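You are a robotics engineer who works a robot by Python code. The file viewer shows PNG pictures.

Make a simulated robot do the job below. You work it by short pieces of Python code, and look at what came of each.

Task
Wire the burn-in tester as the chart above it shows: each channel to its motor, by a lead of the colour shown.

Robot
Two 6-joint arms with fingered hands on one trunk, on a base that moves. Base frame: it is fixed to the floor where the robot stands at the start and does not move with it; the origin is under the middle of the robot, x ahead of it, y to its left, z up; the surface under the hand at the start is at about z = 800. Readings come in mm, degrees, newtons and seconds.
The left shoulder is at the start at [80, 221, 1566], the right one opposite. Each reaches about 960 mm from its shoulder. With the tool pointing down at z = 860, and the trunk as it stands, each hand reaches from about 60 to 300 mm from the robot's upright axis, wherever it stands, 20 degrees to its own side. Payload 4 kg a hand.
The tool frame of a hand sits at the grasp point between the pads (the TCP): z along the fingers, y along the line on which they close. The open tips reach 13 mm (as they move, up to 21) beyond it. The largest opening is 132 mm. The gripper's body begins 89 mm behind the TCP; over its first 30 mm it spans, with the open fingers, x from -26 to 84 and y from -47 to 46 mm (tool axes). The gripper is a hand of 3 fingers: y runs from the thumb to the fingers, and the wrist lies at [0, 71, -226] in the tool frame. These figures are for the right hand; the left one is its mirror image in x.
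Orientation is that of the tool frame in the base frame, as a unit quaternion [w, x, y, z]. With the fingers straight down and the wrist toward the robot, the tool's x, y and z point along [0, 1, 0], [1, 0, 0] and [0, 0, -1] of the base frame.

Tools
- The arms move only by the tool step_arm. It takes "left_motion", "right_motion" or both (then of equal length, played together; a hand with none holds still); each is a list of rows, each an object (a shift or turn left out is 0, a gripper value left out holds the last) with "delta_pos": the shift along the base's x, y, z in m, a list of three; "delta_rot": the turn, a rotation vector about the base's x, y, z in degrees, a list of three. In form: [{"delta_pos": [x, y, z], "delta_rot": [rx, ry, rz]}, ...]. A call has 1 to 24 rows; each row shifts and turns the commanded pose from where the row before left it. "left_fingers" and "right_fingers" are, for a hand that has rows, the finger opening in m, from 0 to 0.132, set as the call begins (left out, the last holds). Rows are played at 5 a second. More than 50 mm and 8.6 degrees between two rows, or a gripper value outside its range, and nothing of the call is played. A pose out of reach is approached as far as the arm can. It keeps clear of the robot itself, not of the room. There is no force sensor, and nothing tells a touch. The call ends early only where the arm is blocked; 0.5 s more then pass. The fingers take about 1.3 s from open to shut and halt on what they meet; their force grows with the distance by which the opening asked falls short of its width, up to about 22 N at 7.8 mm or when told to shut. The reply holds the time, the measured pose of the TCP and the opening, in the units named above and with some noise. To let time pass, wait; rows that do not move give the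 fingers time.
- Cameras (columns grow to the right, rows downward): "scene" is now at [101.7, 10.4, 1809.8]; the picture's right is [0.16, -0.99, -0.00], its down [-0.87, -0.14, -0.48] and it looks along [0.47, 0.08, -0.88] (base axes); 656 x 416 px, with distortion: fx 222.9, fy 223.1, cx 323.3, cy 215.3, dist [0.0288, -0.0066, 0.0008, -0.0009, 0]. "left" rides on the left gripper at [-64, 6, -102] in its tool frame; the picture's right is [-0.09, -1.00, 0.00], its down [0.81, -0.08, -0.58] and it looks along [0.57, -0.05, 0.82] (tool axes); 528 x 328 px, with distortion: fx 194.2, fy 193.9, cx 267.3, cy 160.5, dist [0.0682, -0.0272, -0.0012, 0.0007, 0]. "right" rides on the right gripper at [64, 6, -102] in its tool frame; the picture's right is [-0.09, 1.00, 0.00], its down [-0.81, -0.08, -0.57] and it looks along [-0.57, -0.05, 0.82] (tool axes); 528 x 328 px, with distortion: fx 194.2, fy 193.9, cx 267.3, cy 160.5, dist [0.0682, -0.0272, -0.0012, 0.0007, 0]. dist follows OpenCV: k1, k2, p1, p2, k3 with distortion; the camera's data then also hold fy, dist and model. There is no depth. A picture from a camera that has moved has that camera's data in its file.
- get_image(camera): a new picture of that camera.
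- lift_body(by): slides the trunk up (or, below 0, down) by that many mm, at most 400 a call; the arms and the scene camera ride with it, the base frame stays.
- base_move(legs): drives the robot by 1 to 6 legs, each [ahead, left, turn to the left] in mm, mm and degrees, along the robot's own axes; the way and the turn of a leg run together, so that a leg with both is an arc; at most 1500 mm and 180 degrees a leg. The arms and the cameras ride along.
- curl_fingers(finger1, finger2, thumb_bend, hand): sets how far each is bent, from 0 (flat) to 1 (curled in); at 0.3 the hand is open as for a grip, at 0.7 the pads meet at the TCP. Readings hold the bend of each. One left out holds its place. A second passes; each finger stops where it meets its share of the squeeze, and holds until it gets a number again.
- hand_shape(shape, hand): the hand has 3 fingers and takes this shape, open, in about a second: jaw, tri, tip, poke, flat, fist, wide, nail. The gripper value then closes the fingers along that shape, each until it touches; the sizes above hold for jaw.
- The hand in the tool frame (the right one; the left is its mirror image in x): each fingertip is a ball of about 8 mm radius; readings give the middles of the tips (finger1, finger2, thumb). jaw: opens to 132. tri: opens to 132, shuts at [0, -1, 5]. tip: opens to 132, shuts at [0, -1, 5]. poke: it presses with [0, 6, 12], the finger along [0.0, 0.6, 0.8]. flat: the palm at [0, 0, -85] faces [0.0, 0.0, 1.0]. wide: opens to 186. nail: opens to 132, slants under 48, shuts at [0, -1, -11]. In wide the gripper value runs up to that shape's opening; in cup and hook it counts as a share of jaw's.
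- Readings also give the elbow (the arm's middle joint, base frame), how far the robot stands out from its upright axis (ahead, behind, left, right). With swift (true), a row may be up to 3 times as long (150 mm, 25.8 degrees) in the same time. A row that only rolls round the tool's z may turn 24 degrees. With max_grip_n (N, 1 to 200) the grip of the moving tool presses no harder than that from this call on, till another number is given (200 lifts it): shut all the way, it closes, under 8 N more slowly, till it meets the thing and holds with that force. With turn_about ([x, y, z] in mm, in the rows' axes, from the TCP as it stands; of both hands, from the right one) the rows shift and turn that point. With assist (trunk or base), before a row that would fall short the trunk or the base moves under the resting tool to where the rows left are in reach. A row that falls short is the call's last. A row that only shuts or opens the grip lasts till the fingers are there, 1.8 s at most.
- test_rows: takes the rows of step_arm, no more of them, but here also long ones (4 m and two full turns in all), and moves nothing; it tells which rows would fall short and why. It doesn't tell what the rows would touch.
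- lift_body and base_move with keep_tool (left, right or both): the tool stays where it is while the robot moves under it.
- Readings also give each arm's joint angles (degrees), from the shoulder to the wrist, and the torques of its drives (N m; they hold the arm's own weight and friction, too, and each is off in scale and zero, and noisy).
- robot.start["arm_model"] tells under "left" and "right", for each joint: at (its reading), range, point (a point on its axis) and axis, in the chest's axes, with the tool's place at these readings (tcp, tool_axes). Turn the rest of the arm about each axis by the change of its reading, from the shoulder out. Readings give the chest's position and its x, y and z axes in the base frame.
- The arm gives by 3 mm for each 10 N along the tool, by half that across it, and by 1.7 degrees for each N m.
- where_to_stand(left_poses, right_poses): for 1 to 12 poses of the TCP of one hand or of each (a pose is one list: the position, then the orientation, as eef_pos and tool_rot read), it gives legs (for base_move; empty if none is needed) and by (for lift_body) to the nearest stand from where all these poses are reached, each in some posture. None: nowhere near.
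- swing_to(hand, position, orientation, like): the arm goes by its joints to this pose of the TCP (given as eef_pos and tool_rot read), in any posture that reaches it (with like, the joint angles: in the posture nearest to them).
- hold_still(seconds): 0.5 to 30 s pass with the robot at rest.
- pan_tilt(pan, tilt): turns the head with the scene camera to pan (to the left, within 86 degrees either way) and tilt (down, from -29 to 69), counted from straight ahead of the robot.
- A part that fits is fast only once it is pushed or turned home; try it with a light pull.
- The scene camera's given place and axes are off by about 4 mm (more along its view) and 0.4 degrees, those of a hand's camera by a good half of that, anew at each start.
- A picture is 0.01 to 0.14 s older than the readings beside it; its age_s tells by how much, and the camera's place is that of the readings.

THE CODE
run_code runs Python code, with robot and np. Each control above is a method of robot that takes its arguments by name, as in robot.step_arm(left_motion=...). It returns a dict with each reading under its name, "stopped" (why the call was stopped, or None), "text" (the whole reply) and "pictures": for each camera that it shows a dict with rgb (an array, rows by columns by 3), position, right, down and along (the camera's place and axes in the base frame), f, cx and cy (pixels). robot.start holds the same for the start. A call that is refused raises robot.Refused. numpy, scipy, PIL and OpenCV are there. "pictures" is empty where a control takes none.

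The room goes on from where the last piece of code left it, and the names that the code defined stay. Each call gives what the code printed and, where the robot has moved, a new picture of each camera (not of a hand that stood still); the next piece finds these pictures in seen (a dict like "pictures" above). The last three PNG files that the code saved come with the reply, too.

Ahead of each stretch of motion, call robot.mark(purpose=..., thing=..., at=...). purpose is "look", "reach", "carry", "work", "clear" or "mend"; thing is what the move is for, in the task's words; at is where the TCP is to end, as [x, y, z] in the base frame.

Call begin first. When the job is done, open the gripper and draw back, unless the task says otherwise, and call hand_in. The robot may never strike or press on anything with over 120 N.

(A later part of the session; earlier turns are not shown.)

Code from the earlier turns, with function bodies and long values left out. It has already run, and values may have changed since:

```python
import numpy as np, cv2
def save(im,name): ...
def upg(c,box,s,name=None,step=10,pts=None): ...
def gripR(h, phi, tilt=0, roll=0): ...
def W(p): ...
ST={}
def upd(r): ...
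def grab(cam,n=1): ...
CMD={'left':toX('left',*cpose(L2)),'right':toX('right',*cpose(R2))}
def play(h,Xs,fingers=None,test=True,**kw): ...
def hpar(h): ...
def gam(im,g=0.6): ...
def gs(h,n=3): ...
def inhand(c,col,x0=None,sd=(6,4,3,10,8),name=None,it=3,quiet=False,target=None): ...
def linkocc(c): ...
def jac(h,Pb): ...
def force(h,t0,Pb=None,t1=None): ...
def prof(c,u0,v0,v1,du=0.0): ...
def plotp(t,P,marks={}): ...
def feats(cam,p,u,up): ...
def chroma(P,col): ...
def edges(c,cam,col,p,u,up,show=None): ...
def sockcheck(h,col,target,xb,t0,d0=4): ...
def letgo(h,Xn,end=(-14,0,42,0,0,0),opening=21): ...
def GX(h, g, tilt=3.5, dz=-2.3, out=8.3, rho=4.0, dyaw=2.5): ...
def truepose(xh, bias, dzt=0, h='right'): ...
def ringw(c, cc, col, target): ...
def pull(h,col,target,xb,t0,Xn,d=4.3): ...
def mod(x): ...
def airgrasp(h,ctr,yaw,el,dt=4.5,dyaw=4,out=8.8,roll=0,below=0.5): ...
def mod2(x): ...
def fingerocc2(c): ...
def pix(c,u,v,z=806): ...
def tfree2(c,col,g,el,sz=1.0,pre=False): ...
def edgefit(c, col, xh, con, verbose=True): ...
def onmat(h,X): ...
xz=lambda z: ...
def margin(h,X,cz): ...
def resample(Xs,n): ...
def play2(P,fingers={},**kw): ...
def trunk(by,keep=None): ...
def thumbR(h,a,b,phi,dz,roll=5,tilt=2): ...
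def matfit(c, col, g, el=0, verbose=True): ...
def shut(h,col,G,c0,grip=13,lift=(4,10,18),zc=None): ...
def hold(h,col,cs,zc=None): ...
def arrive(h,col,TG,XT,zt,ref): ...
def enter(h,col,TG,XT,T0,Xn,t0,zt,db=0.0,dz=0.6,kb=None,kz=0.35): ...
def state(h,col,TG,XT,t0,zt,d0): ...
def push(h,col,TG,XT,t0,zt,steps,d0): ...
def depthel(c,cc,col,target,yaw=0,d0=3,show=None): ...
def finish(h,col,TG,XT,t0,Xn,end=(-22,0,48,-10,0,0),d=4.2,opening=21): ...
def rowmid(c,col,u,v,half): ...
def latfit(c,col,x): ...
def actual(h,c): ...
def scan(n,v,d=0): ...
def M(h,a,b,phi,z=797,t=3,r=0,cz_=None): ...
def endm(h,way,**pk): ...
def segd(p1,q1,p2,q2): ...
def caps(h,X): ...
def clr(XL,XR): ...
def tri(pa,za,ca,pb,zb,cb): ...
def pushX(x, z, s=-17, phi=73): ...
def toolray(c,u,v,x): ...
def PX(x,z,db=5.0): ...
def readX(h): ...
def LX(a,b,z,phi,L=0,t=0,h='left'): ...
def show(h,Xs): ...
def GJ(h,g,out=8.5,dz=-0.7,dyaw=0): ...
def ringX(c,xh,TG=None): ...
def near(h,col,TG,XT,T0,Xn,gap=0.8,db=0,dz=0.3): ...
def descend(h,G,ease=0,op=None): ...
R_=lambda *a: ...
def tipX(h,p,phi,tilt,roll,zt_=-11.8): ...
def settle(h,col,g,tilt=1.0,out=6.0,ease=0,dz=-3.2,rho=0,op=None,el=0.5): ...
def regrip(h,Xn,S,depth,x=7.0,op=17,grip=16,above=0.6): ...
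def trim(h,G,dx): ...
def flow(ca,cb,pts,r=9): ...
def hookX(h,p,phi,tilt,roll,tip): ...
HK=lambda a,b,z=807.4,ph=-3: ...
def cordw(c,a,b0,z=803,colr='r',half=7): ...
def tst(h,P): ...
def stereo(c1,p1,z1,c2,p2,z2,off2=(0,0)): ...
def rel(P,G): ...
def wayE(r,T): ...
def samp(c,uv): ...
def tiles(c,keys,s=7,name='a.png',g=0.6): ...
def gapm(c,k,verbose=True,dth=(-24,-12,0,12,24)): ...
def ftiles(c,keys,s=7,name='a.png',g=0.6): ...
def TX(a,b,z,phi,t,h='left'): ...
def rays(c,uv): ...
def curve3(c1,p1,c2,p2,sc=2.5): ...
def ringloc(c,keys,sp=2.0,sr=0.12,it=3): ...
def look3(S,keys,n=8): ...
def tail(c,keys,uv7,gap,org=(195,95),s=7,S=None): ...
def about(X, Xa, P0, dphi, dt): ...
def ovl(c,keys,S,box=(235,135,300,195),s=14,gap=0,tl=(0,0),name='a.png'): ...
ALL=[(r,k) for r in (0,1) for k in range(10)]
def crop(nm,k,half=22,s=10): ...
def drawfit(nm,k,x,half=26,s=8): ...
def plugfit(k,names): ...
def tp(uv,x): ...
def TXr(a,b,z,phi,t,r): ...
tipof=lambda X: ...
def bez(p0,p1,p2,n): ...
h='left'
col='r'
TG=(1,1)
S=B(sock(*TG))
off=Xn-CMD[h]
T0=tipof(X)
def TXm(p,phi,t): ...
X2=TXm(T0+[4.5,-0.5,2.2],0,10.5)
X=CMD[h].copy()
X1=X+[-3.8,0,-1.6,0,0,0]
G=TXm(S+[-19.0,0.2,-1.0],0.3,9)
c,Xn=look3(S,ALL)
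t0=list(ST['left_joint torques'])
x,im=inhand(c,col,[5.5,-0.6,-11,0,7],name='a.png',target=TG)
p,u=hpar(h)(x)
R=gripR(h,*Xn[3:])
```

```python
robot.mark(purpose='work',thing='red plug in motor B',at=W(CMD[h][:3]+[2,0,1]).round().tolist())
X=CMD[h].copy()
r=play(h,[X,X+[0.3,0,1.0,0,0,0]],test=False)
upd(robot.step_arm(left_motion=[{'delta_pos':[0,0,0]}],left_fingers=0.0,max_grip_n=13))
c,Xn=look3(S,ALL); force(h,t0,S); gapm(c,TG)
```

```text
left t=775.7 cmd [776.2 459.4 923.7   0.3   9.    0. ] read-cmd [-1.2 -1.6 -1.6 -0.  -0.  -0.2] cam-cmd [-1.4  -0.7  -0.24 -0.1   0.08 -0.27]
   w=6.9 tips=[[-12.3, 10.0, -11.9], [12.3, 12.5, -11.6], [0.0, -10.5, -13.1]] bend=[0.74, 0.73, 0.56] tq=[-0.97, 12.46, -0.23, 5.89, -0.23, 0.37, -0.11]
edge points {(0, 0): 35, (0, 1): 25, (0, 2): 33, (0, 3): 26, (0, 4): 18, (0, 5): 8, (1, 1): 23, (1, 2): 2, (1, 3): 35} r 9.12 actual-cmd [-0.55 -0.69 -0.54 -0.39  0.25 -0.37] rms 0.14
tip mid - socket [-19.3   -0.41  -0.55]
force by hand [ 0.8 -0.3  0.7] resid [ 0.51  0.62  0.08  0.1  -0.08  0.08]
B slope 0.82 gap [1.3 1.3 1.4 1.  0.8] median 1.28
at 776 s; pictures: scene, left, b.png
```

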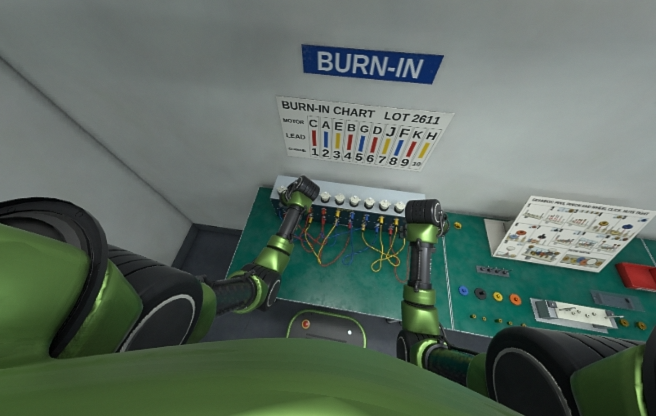

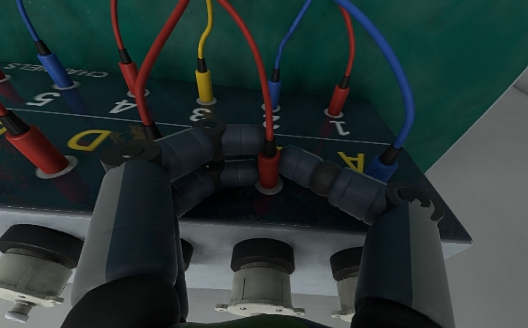

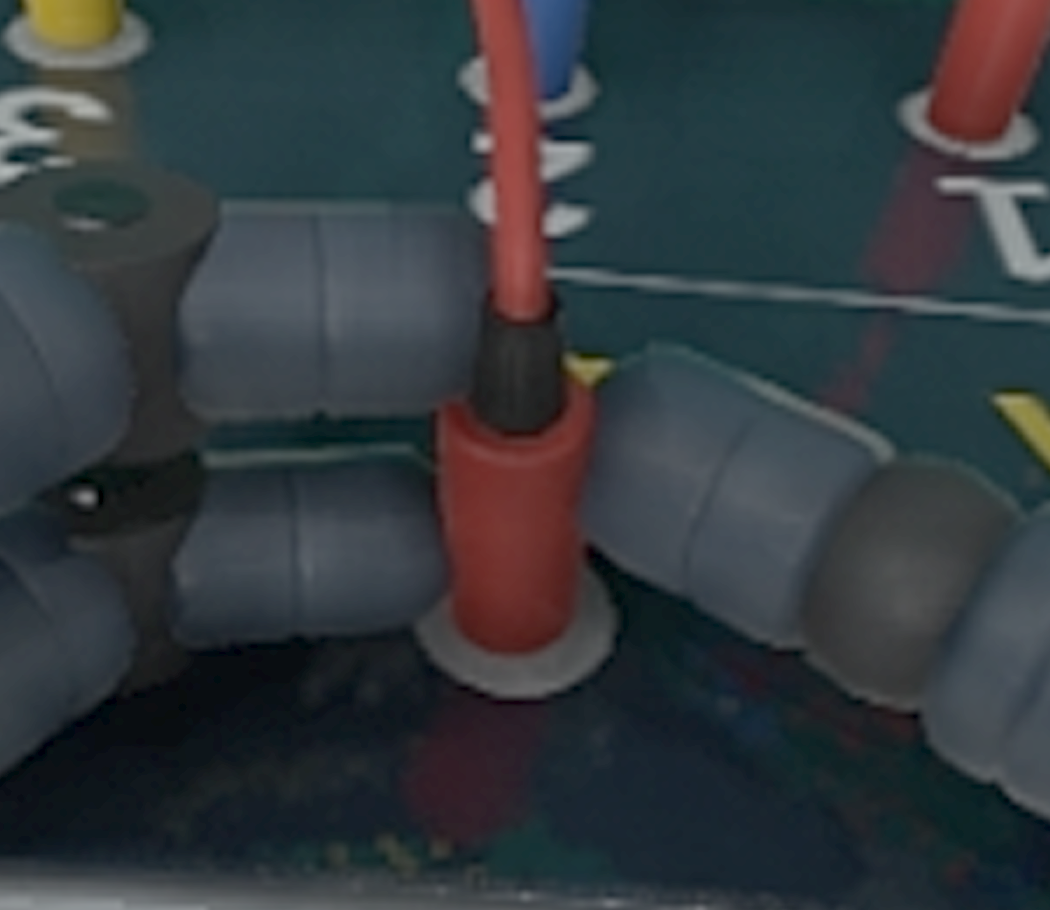

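```python
print(h,col,TG,S,CMD)
c,Xn=look3(S,ALL); force(h,t0,S); gapm(c,TG)
```

```text
left r (1, 1) [793.16 459.77 934.55] {'left': array([776.18, 459.38, 923.69,   0.3 ,   9.  ,   0.  ]), 'right': array([ 690.,  -25., 1025.,    5.,   10.,    0.])}
left t=775.7 cmd [776.2 459.4 923.7   0.3   9.    0. ] read-cmd [-1.2 -1.6 -1.6 -0.  -0.  -0.2] cam-cmd [-1.4  -0.7  -0.24 -0.1   0.08 -0.27]
   w=6.9 tips=[[-12.3, 10.0, -11.9], [12.3, 12.5, -11.6], [0.0, -10.5, -13.1]] bend=[0.74, 0.73, 0.56] tq=[-0.97, 12.46, -0.23, 5.89, -0.23, 0.37, -0.11]
edge points {(0, 0): 33, (0, 1): 25, (0, 2): 34, (0, 3): 26, (0, 4): 18, (0, 5): 5, (1, 1): 22, (1, 2): 2, (1, 3): 35} r 9.12 actual-cmd [-0.58 -0.67 -0.53 -0.4   0.25 -0.39] rms 0.15
tip mid - socket [-19.32  -0.38  -0.54]
force by hand [ 0.8 -0.3  0.7] resid [ 0.51  0.62  0.08  0.1  -0.08  0.08]
B slope 0.82 gap [1.4 1.3 1.3 1.  0.8] median 1.28
at 776 s; pictures: b.png
```

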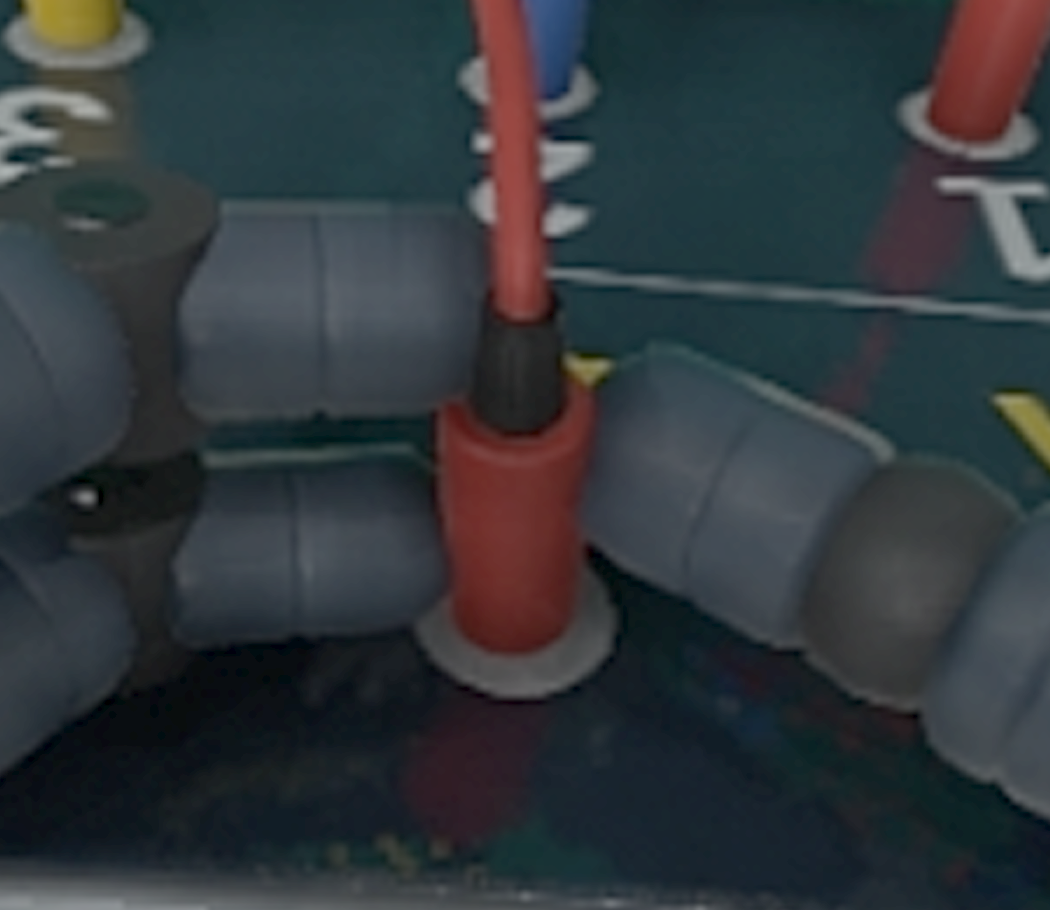

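```python
robot.mark(purpose='work',thing='red plug in motor B',at=W(CMD[h][:3]+[2,0,0]).round().tolist())
X=CMD[h].copy(); X0B=X.copy()
r=play(h,[X,X+[3,0.7,0.6,0,0,0],X+[6.0,1.0,1.4,0,0,0]],test=False)
c,Xn=look3(S,ALL); force(h,t0,S); gapm(c,TG)
```

```text
left t=776.4 cmd [782.2 460.4 925.1   0.3   9.    0. ] read-cmd [-7.5 -0.4 -2.  -0.2  0.  -0.3] cam-cmd [-6.25 -0.92 -1.48 -0.25 -0.03 -0.15]
   w=6.3 tips=[[-12.3, 10.0, -11.9], [12.3, 12.5, -11.6], [0.0, -10.5, -13.1]] bend=[0.74, 0.73, 0.56] tq=[0.46, 19.62, 0.21, 8.2, -0.98, 2.41, 0.91]
edge points {(0, 0): 35, (0, 1): 23, (0, 2): 34, (0, 3): 28, (0, 4): 19, (0, 5): 3, (1, 1): 21, (1, 2): 5, (1, 3): 35} r 9.15 actual-cmd [-5.78 -1.13 -1.31 -0.45  0.06 -0.35] rms 0.15
tip mid - socket [-18.49   0.15   0.08]
force by hand [11.7  2.   0.7] resid [ 0.23 -0.36  0.21  0.03  0.    0.  ]
B slope 0.83 gap [0.8 0.7 0.9 0.9 1.2] median 0.89
at 776 s; pictures: scene, b.png
```

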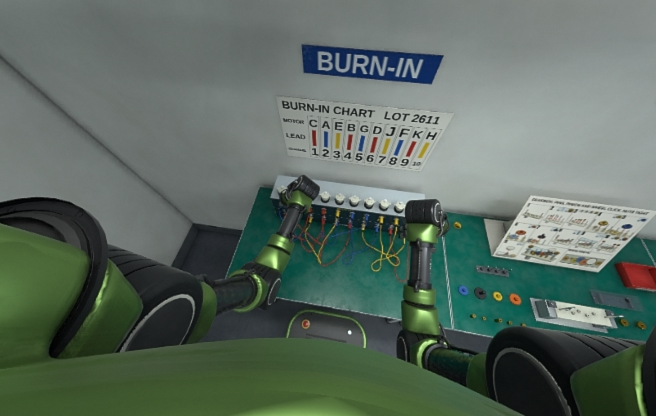

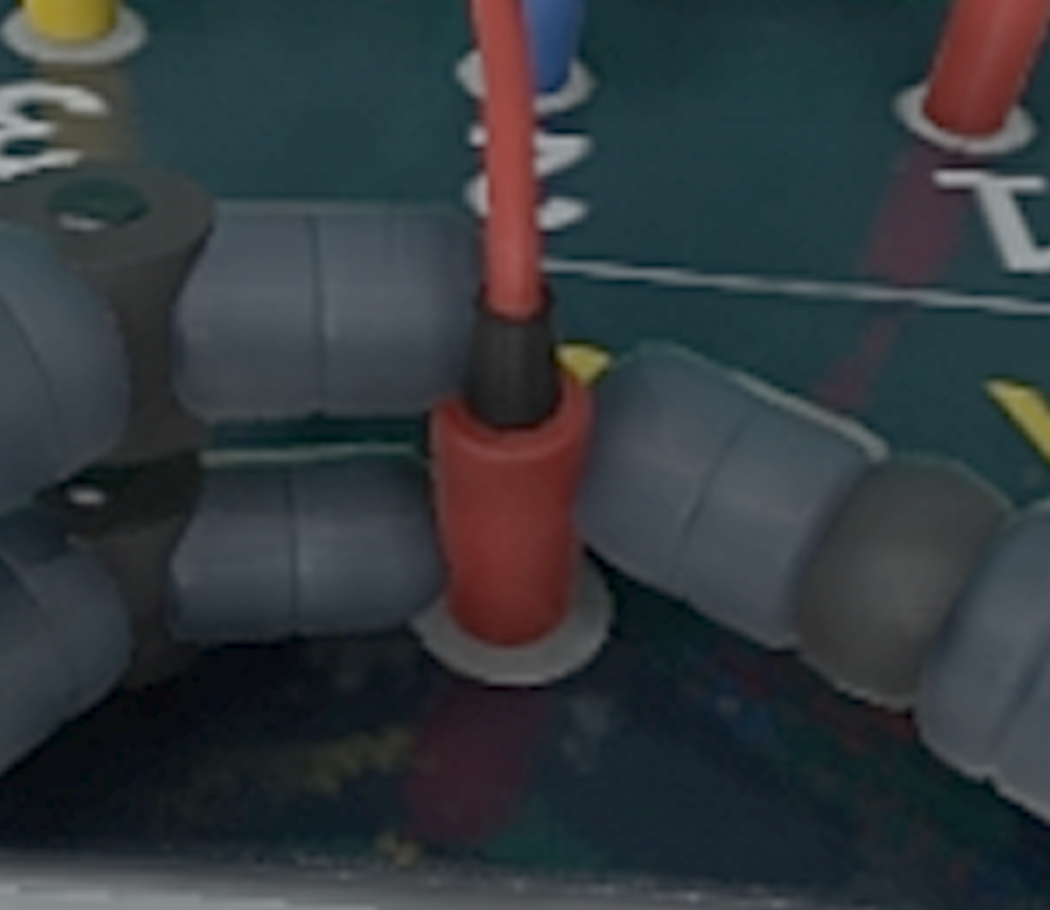

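```python
X=CMD[h].copy(); T0=tipof(X)
X1=TXm(T0+[0.8,1.8,0.1],-3.7,9)
r=play(h,[X,(X+X1)/2,X1],test=False)
c,Xn=look3(S,ALL); force(h,t0,S); gapm(c,TG)
```

```text
left t=777.3 cmd [782.9 462.1 925.2  -3.7   9.    0. ] read-cmd [-5.8 -1.5 -3.6 -0.1 -0.2 -0.2] cam-cmd [-5.95 -1.58 -1.88  0.02 -0.04 -0.04]
   w=6.3 tips=[[-12.3, 10.0, -11.9], [12.3, 12.5, -11.6], [0.2, -10.2, -13.2]] bend=[0.74, 0.73, 0.56] tq=[0.45, 18.68, -0.56, 8.47, -1.09, 2.67, 0.94]
edge points {(0, 0): 34, (0, 1): 21, (0, 2): 34, (0, 3): 17, (0, 4): 17, (0, 5): 9, (1, 1): 20, (1, 3): 35} r 9.17 actual-cmd [-5.11 -1.34 -1.96 -0.24  0.03 -0.1 ] rms 0.13
tip mid - socket [-17.01   1.69  -0.46]
force by hand [12.9  2.4  0.1] resid [ 0.44  0.96 -0.05  0.08 -0.08  0.05]
B slope 0.83 gap [0.5 0.4 0.3 0.4 0.6] median 0.42
at 777 s; pictures: scene, left, b.png
```

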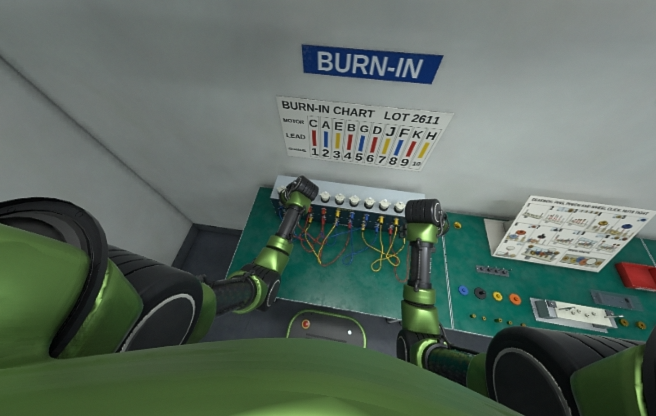

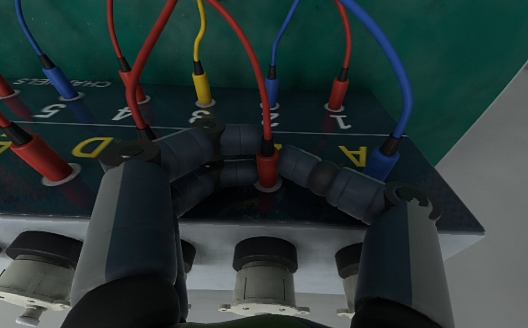

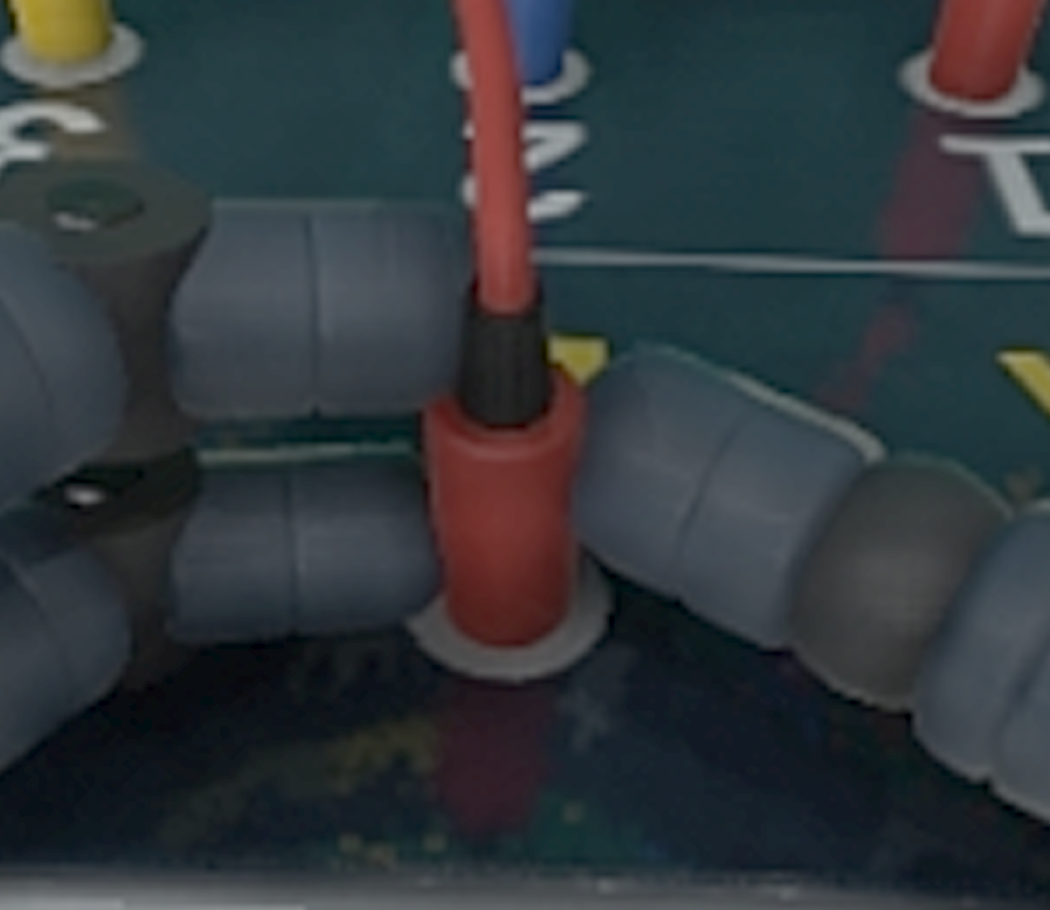

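```python
X=CMD[h].copy()
X1=X.copy(); X1[:3]=[775.2,461.5,923.1]
r=play(h,[X,(X+X1)/2,X1],test=False)
c,Xn=look3(S,ALL); force(h,t0,S); gapm(c,TG)
```

```text
left t=778.0 cmd [775.2 461.5 923.1  -3.7   9.    0. ] read-cmd [ 2.1 -0.4 -1.  -0.   0.2 -0.1] cam-cmd [ 1.96 -0.14 -0.11 -0.08  0.16 -0.03]
   w=6.2 tips=[[-12.3, 10.0, -11.9], [12.3, 12.5, -11.6], [0.4, -11.4, -12.8]] bend=[0.74, 0.73, 0.56] tq=[-0.95, 10.96, 0.12, 5.54, -0.55, 0.01, -0.1]
edge points {(0, 0): 34, (0, 1): 20, (0, 2): 35, (0, 3): 17, (0, 4): 13, (0, 5): 8, (1, 1): 21, (1, 3): 34} r 9.21 actual-cmd [ 1.9  -0.78 -0.05 -0.34  0.34 -0.16] rms 0.13
tip mid - socket [-17.8    1.7   -0.65]
force by hand [-0.4  1.1  0.9] resid [ 1.16  1.39  0.19  0.16 -0.04 -0.01]
B slope 0.83 gap [0.1 0.3 0.5 1.5 1.7] median 0.54
at 778 s; pictures: scene, b.png
```

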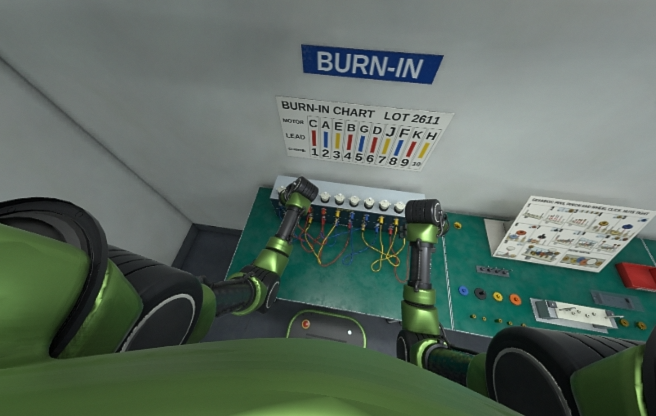

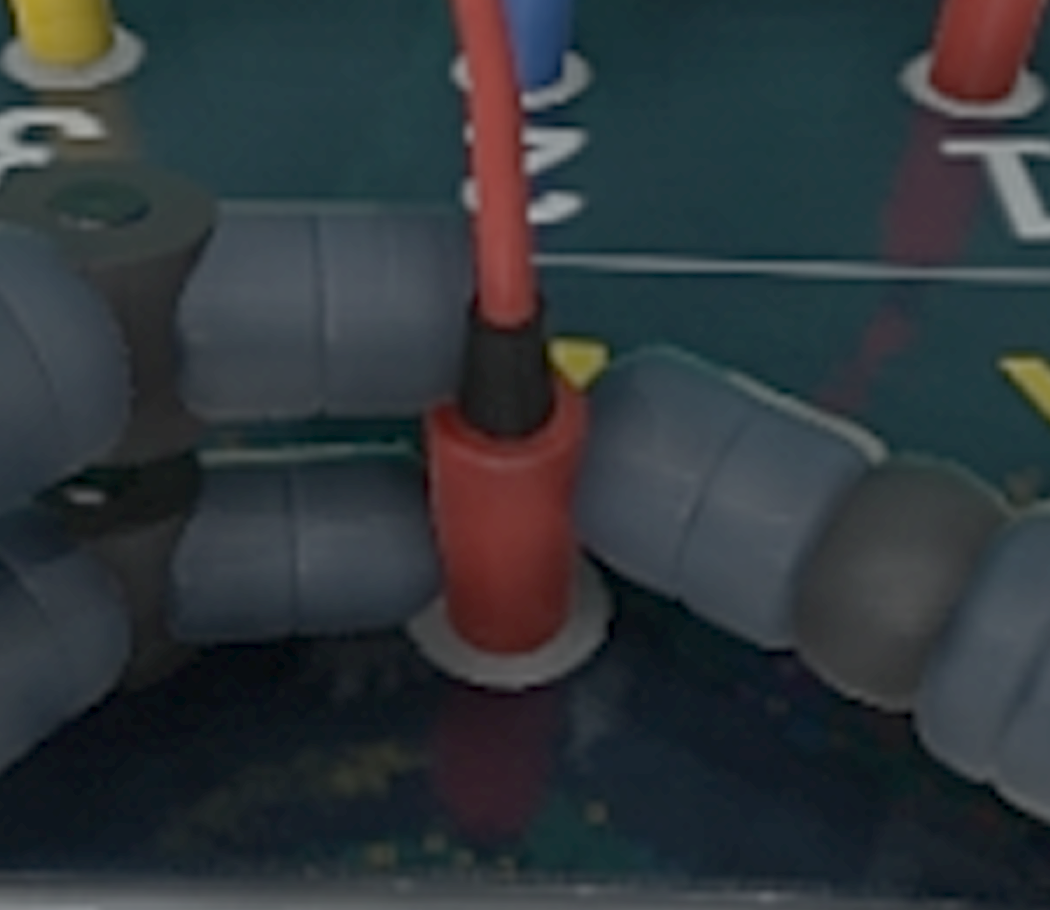

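```python
FL=np.array([712,388,1008,0,10,0.])
robot.mark(purpose='clear',thing='red plug in motor B',at=W(FL[:3]).round().tolist())
X=CMD[h].copy()
X1=X+[2.3,0,0.2,0,0,0]
r=play(h,[X,X1],test=False)
upd(robot.step_arm(left_motion=[{'delta_pos':[0,0,0]}],left_fingers=0.026,max_grip_n=200))
c=gs(h,8); gapm(c,TG)
X2=X1+[-4,-1,14,0,0,0]; X3=X1+[-9,-3,34,1,0.5,0]; X4=X1+[-17,-10,54,2,1,0]
r=play(h,[X1,X2,X3,X4])
P=bez(X4,np.array([745,435,1002,0,10,0.]),FL,6)
r=play(h,P,fingers=110)
cL=gs('left',30); Xn,cc=ringloc(cL,ALL)
for k in [(1,0),(1,1),(1,2),(1,3),(1,4),(1,5),(1,6),(0,0),(0,1),(0,2),(0,3),(0,4),(0,5),(0,6)]: gapm(cL,k)
save(gam(upg(cL,(0,0,528,328),2.5,step=0),0.7),'a.png')
save(gam(upg(cL,(190,85,360,185),7.5,step=0),0.7),'b.png')
```

```text
left t=779.7 cmd [777.5 461.5 923.3  -3.7   9.    0. ] read-cmd [-0.5 -0.5 -0.   0.1  0.2 -0.1] cam-cmd [ 0.28  0.2  -0.38  0.01  0.13 -0.19]
   w=25.7 tips=[[-11.9, 21.3, -11.7], [11.8, 20.5, -11.0], [-0.5, -21.4, -11.6]] bend=[0.67, 0.68, 0.48] tq=[-0.68, 11.43, 0.28, 5.41, -0.28, 0.27, -0.13]
B slope 0.83 gap [0.4 0.7 0.4 0.8 1.1] median 0.72
left t=782.5 cmd [ 712.  388. 1008.    0.   10.    0.] read-cmd [ 0.6 -0.5 -2.7 -0.2  0.2 -0.2] cam-cmd [-0.4  -0.06 -1.35 -0.13  0.2  -0.02]
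   w=108.9 tips=[[-11.2, 61.6, 5.0], [11.9, 63.4, 4.0], [0.3, -63.9, 4.1]] bend=[0.37, 0.37, 0.37] tq=[-0.47, 9.91, 0.48, 5.3, -0.04, 0.01, -0.1]
edge points {(0, 0): 30, (0, 1): 17, (0, 2): 18, (0, 3): 29, (0, 4): 13, (0, 5): 13, (0, 6): 28, (0, 7): 18, (0, 8): 3, (1, 1): 32, (1, 2): 32, (1, 3): 33, (1, 5): 2, (1, 6): 31} r 9.11 actual-cmd [ 0.77  0.68 -0.71 -0.34  0.32 -0.09] rms 0.20
A slope 1.32 gap [-1.5 -1.9  2.3  8.4  8.5] median 2.27
B slope 1.11 gap [0.3 0.5 0.4 0.4 0.5] median 0.36
C slope 1.00 gap [0.9 0.9 0.9 0.9 1.2] median 0.90
D slope 1.03 gap [ 0.6  0.6  0.2  0.1 -0. ] median 0.24
E slope 1.19 gap [ 1.9  1.9 -3.3 -3.4 -1.7] median -1.69
F slope 1.44 gap [5.3 5.4 5.3 7.8 5.9] median 5.45
G slope 1.74 gap [1.  1.  1.  0.8 1. ] median 1.01
ch1 slope 1.81 gap [1.1 1.2 1.1 0.9 0.9] median 1.11
ch2 slope 1.66 gap [6.8 6.9 7.3 7.5 1.2] median 6.94
ch3 slope 1.58 gap [ 7.7  7.6  7.6  7.8 11.4] median 7.69
ch4 slope 1.60 gap [0.8 0.8 0.9 0.8 0.9] median 0.84
ch5 slope 1.71 gap [1.1 1.3 1.2 8.2 7.7] median 1.31
ch6 slope 1.89 gap [6.2 7.7 1.2 1.2 1.1] median 1.24
ch7 slope 2.13 gap [1.1 0.8 0.8 1.  1.1] median 0.99
at 783 s; pictures: scene, left, a.png, b.png
```

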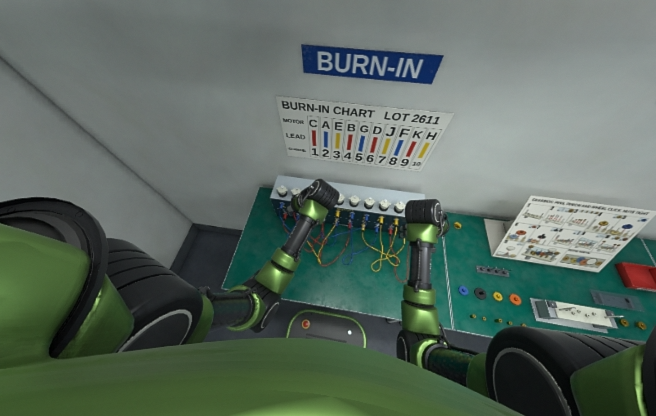

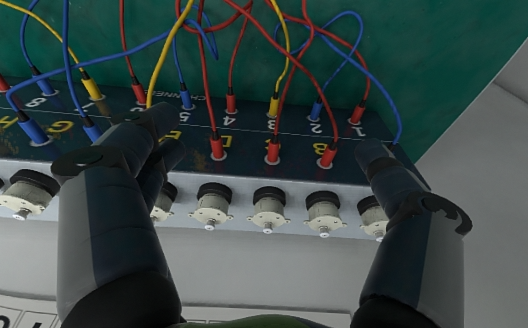

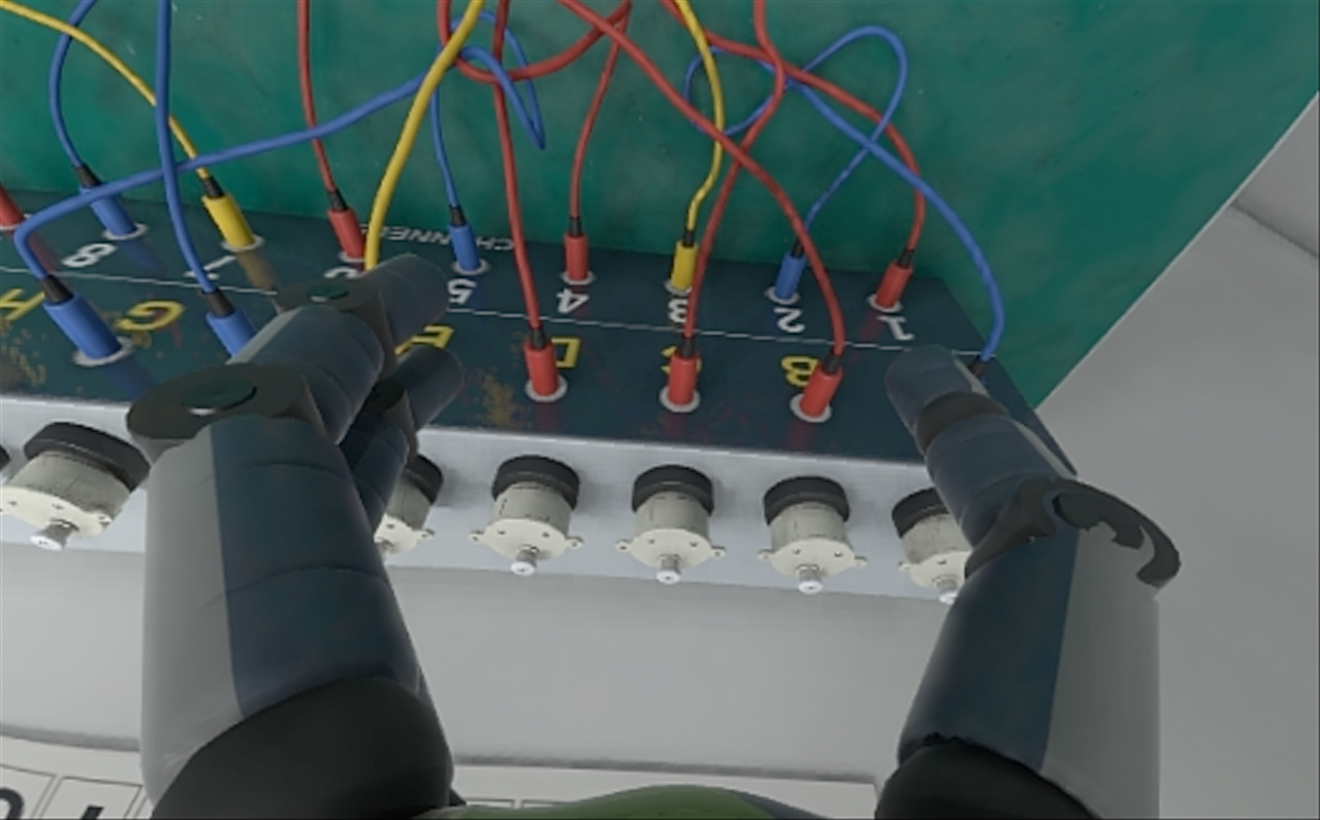

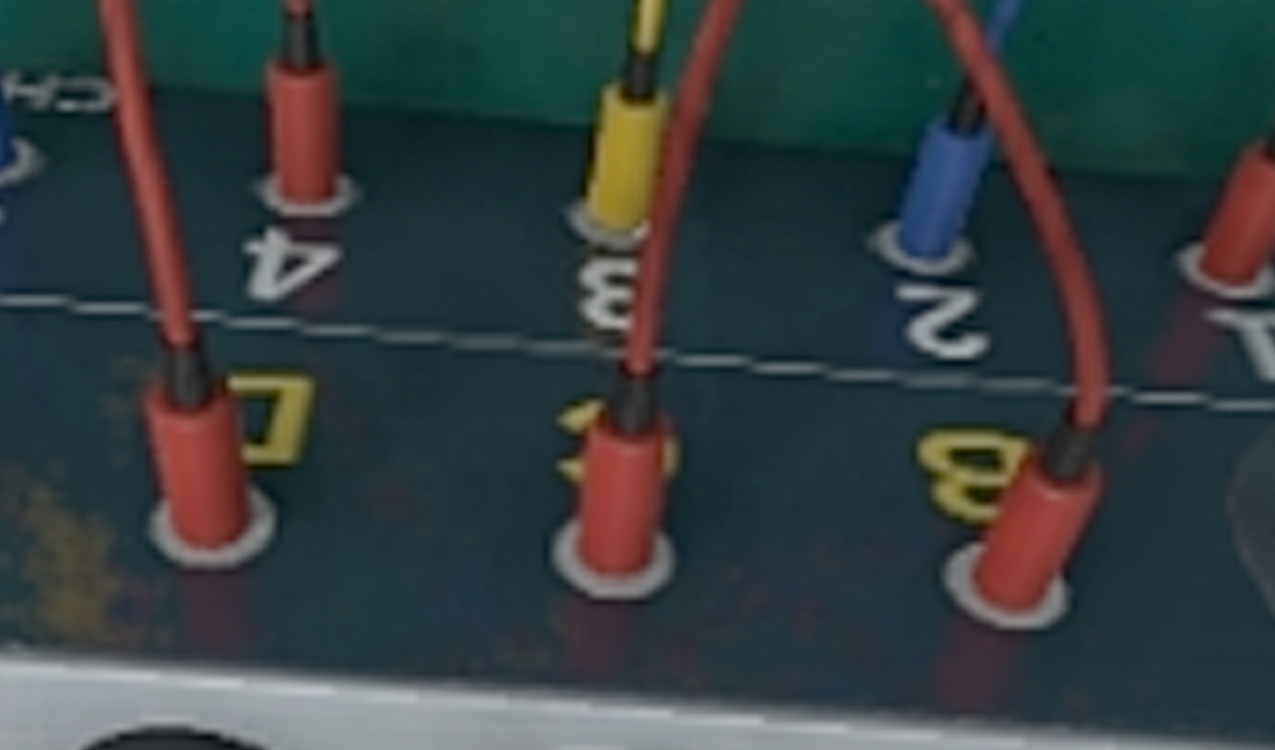

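```python
FL=np.array([620,420,1065,-3,12,0.]); FR=np.array([620,-10,1065,3,12,0.])
robot.mark(purpose='clear',thing='burn-in tester',at=W(FL[:3]).round().tolist())
XL=CMD['left'].copy(); XR=CMD['right'].copy()
PL=np.array([XL+(FL-XL)*t for t in np.linspace(0,1,6)]); PR=np.array([XR+(FR-XR)*t for t in np.linspace(0,1,6)])
play2({'left':PL,'right':PR})
cL=gs('left',16); cR=gs('right',16); cS=grab('scene',16)
save(gam(upg(cL,(0,0,528,328),2.5,step=0),0.7),'a.png')
save(gam(upg(cR,(0,0,528,328),2.5,step=0),0.8),'b.png')
save(gam(upg(cS,(240,85,470,310),5.5,step=0),0.8),'c.png')
```

```text
left t=784.2 cmd [ 620.  420. 1065.   -3.   12.    0.] read-cmd [-0.9 -0.2  0.8 -0.2  0.1 -0. ] cam-cmd [-1.85 -0.07  1.23 -0.18  0.19  0.11]
   w=108.9 tips=[[-11.2, 61.6, 5.0], [11.9, 63.4, 4.0], [0.3, -63.9, 4.1]] bend=[0.37, 0.37, 0.37] tq=[-0.92, 3.71, 0.54, 5.05, -0.17, 0.21, 0.06]
right t=784.2 cmd [ 620.  -10. 1065.    3.   12.    0.] read-cmd [ 0.9 -0.9  0.5  0.  -0.  -0.1] cam-cmd [ 1.08  0.63  0.12  0.12 -0.01 -0.02]
   w=100.6 tips=[[12.1, 57.8, 6.5], [-12.3, 57.0, 5.6], [-0.4, -58.7, 3.2]] bend=[0.4, 0.4, 0.4] tq=[-0.86, 4.6, -0.87, 6.47, -0.43, 0.21, 0.11]
at 784 s; pictures: scene, right, left, a.png, b.png, c.png
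```

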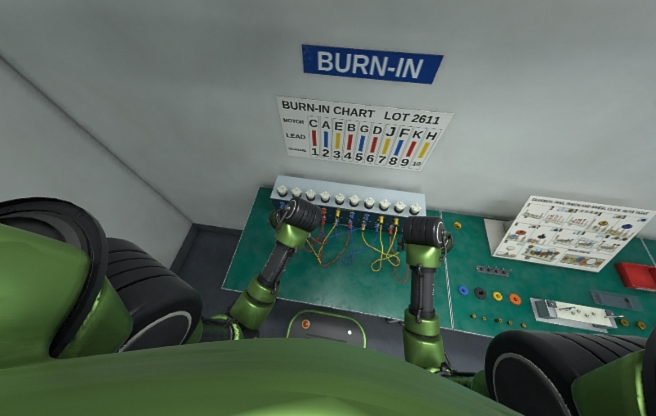

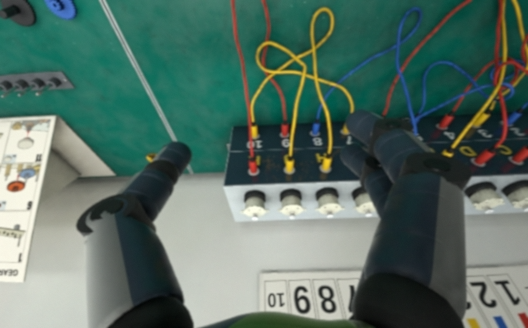

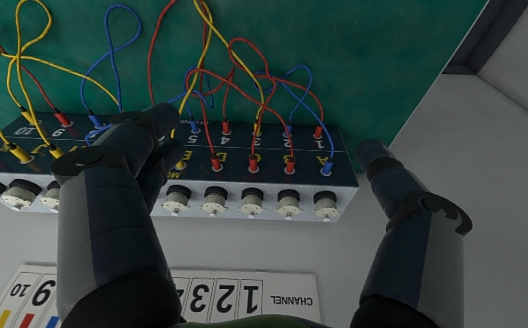

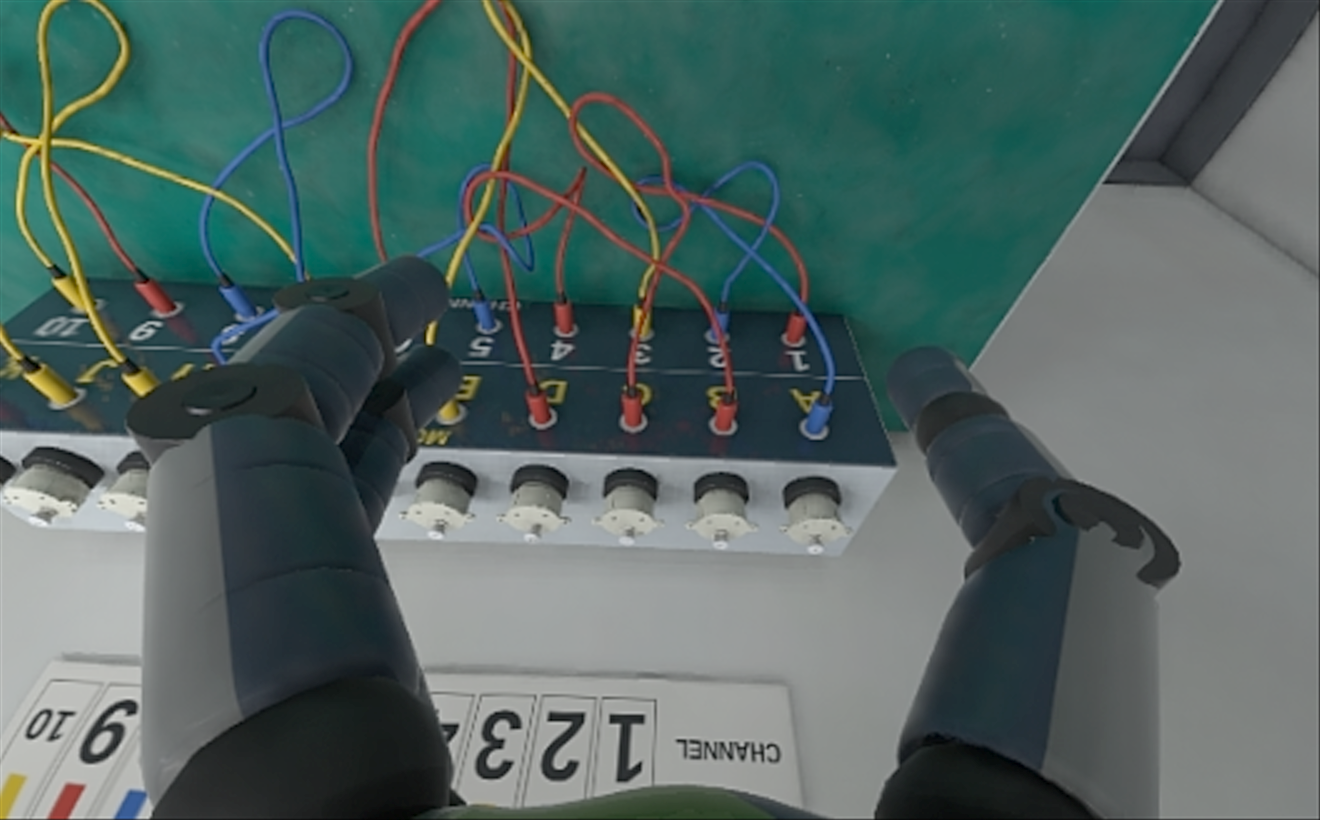

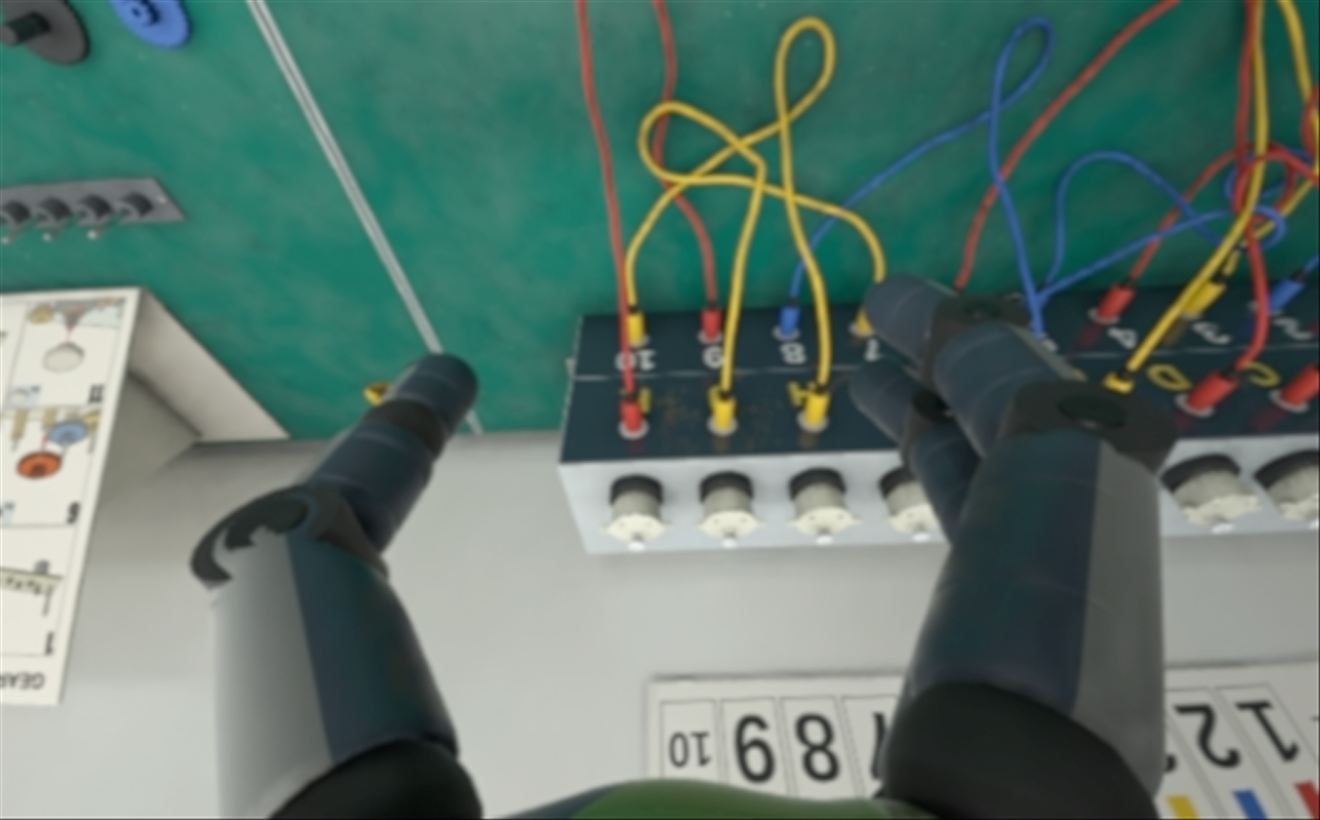

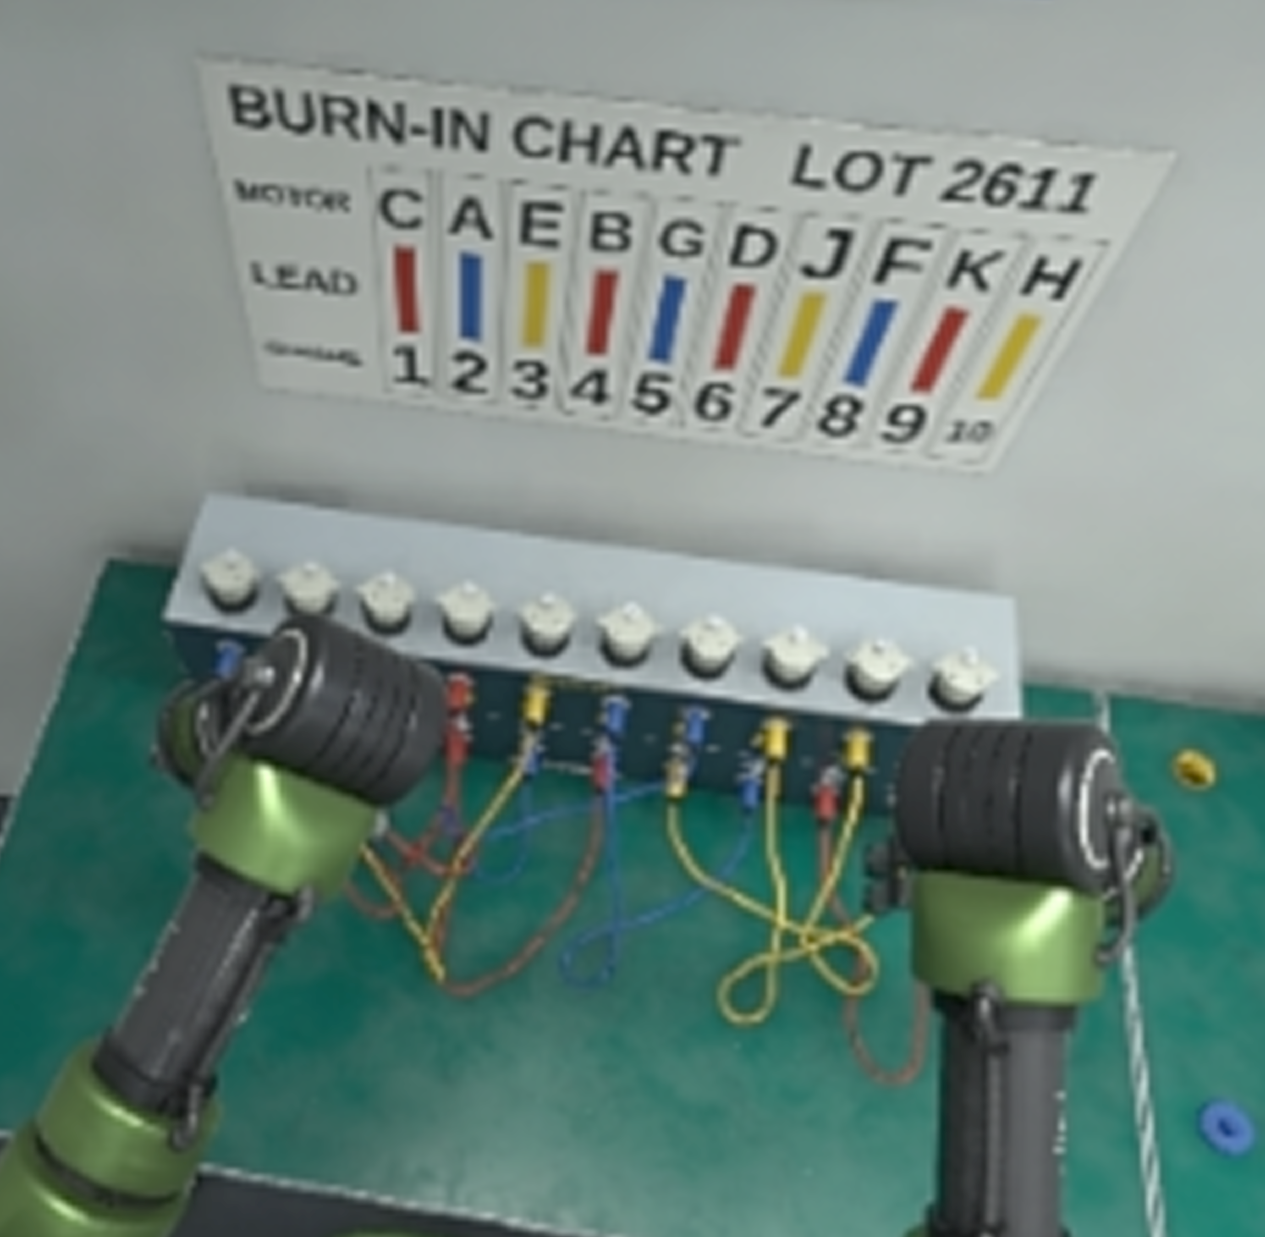

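Request:
hand_in()

```text
Handed in.
```

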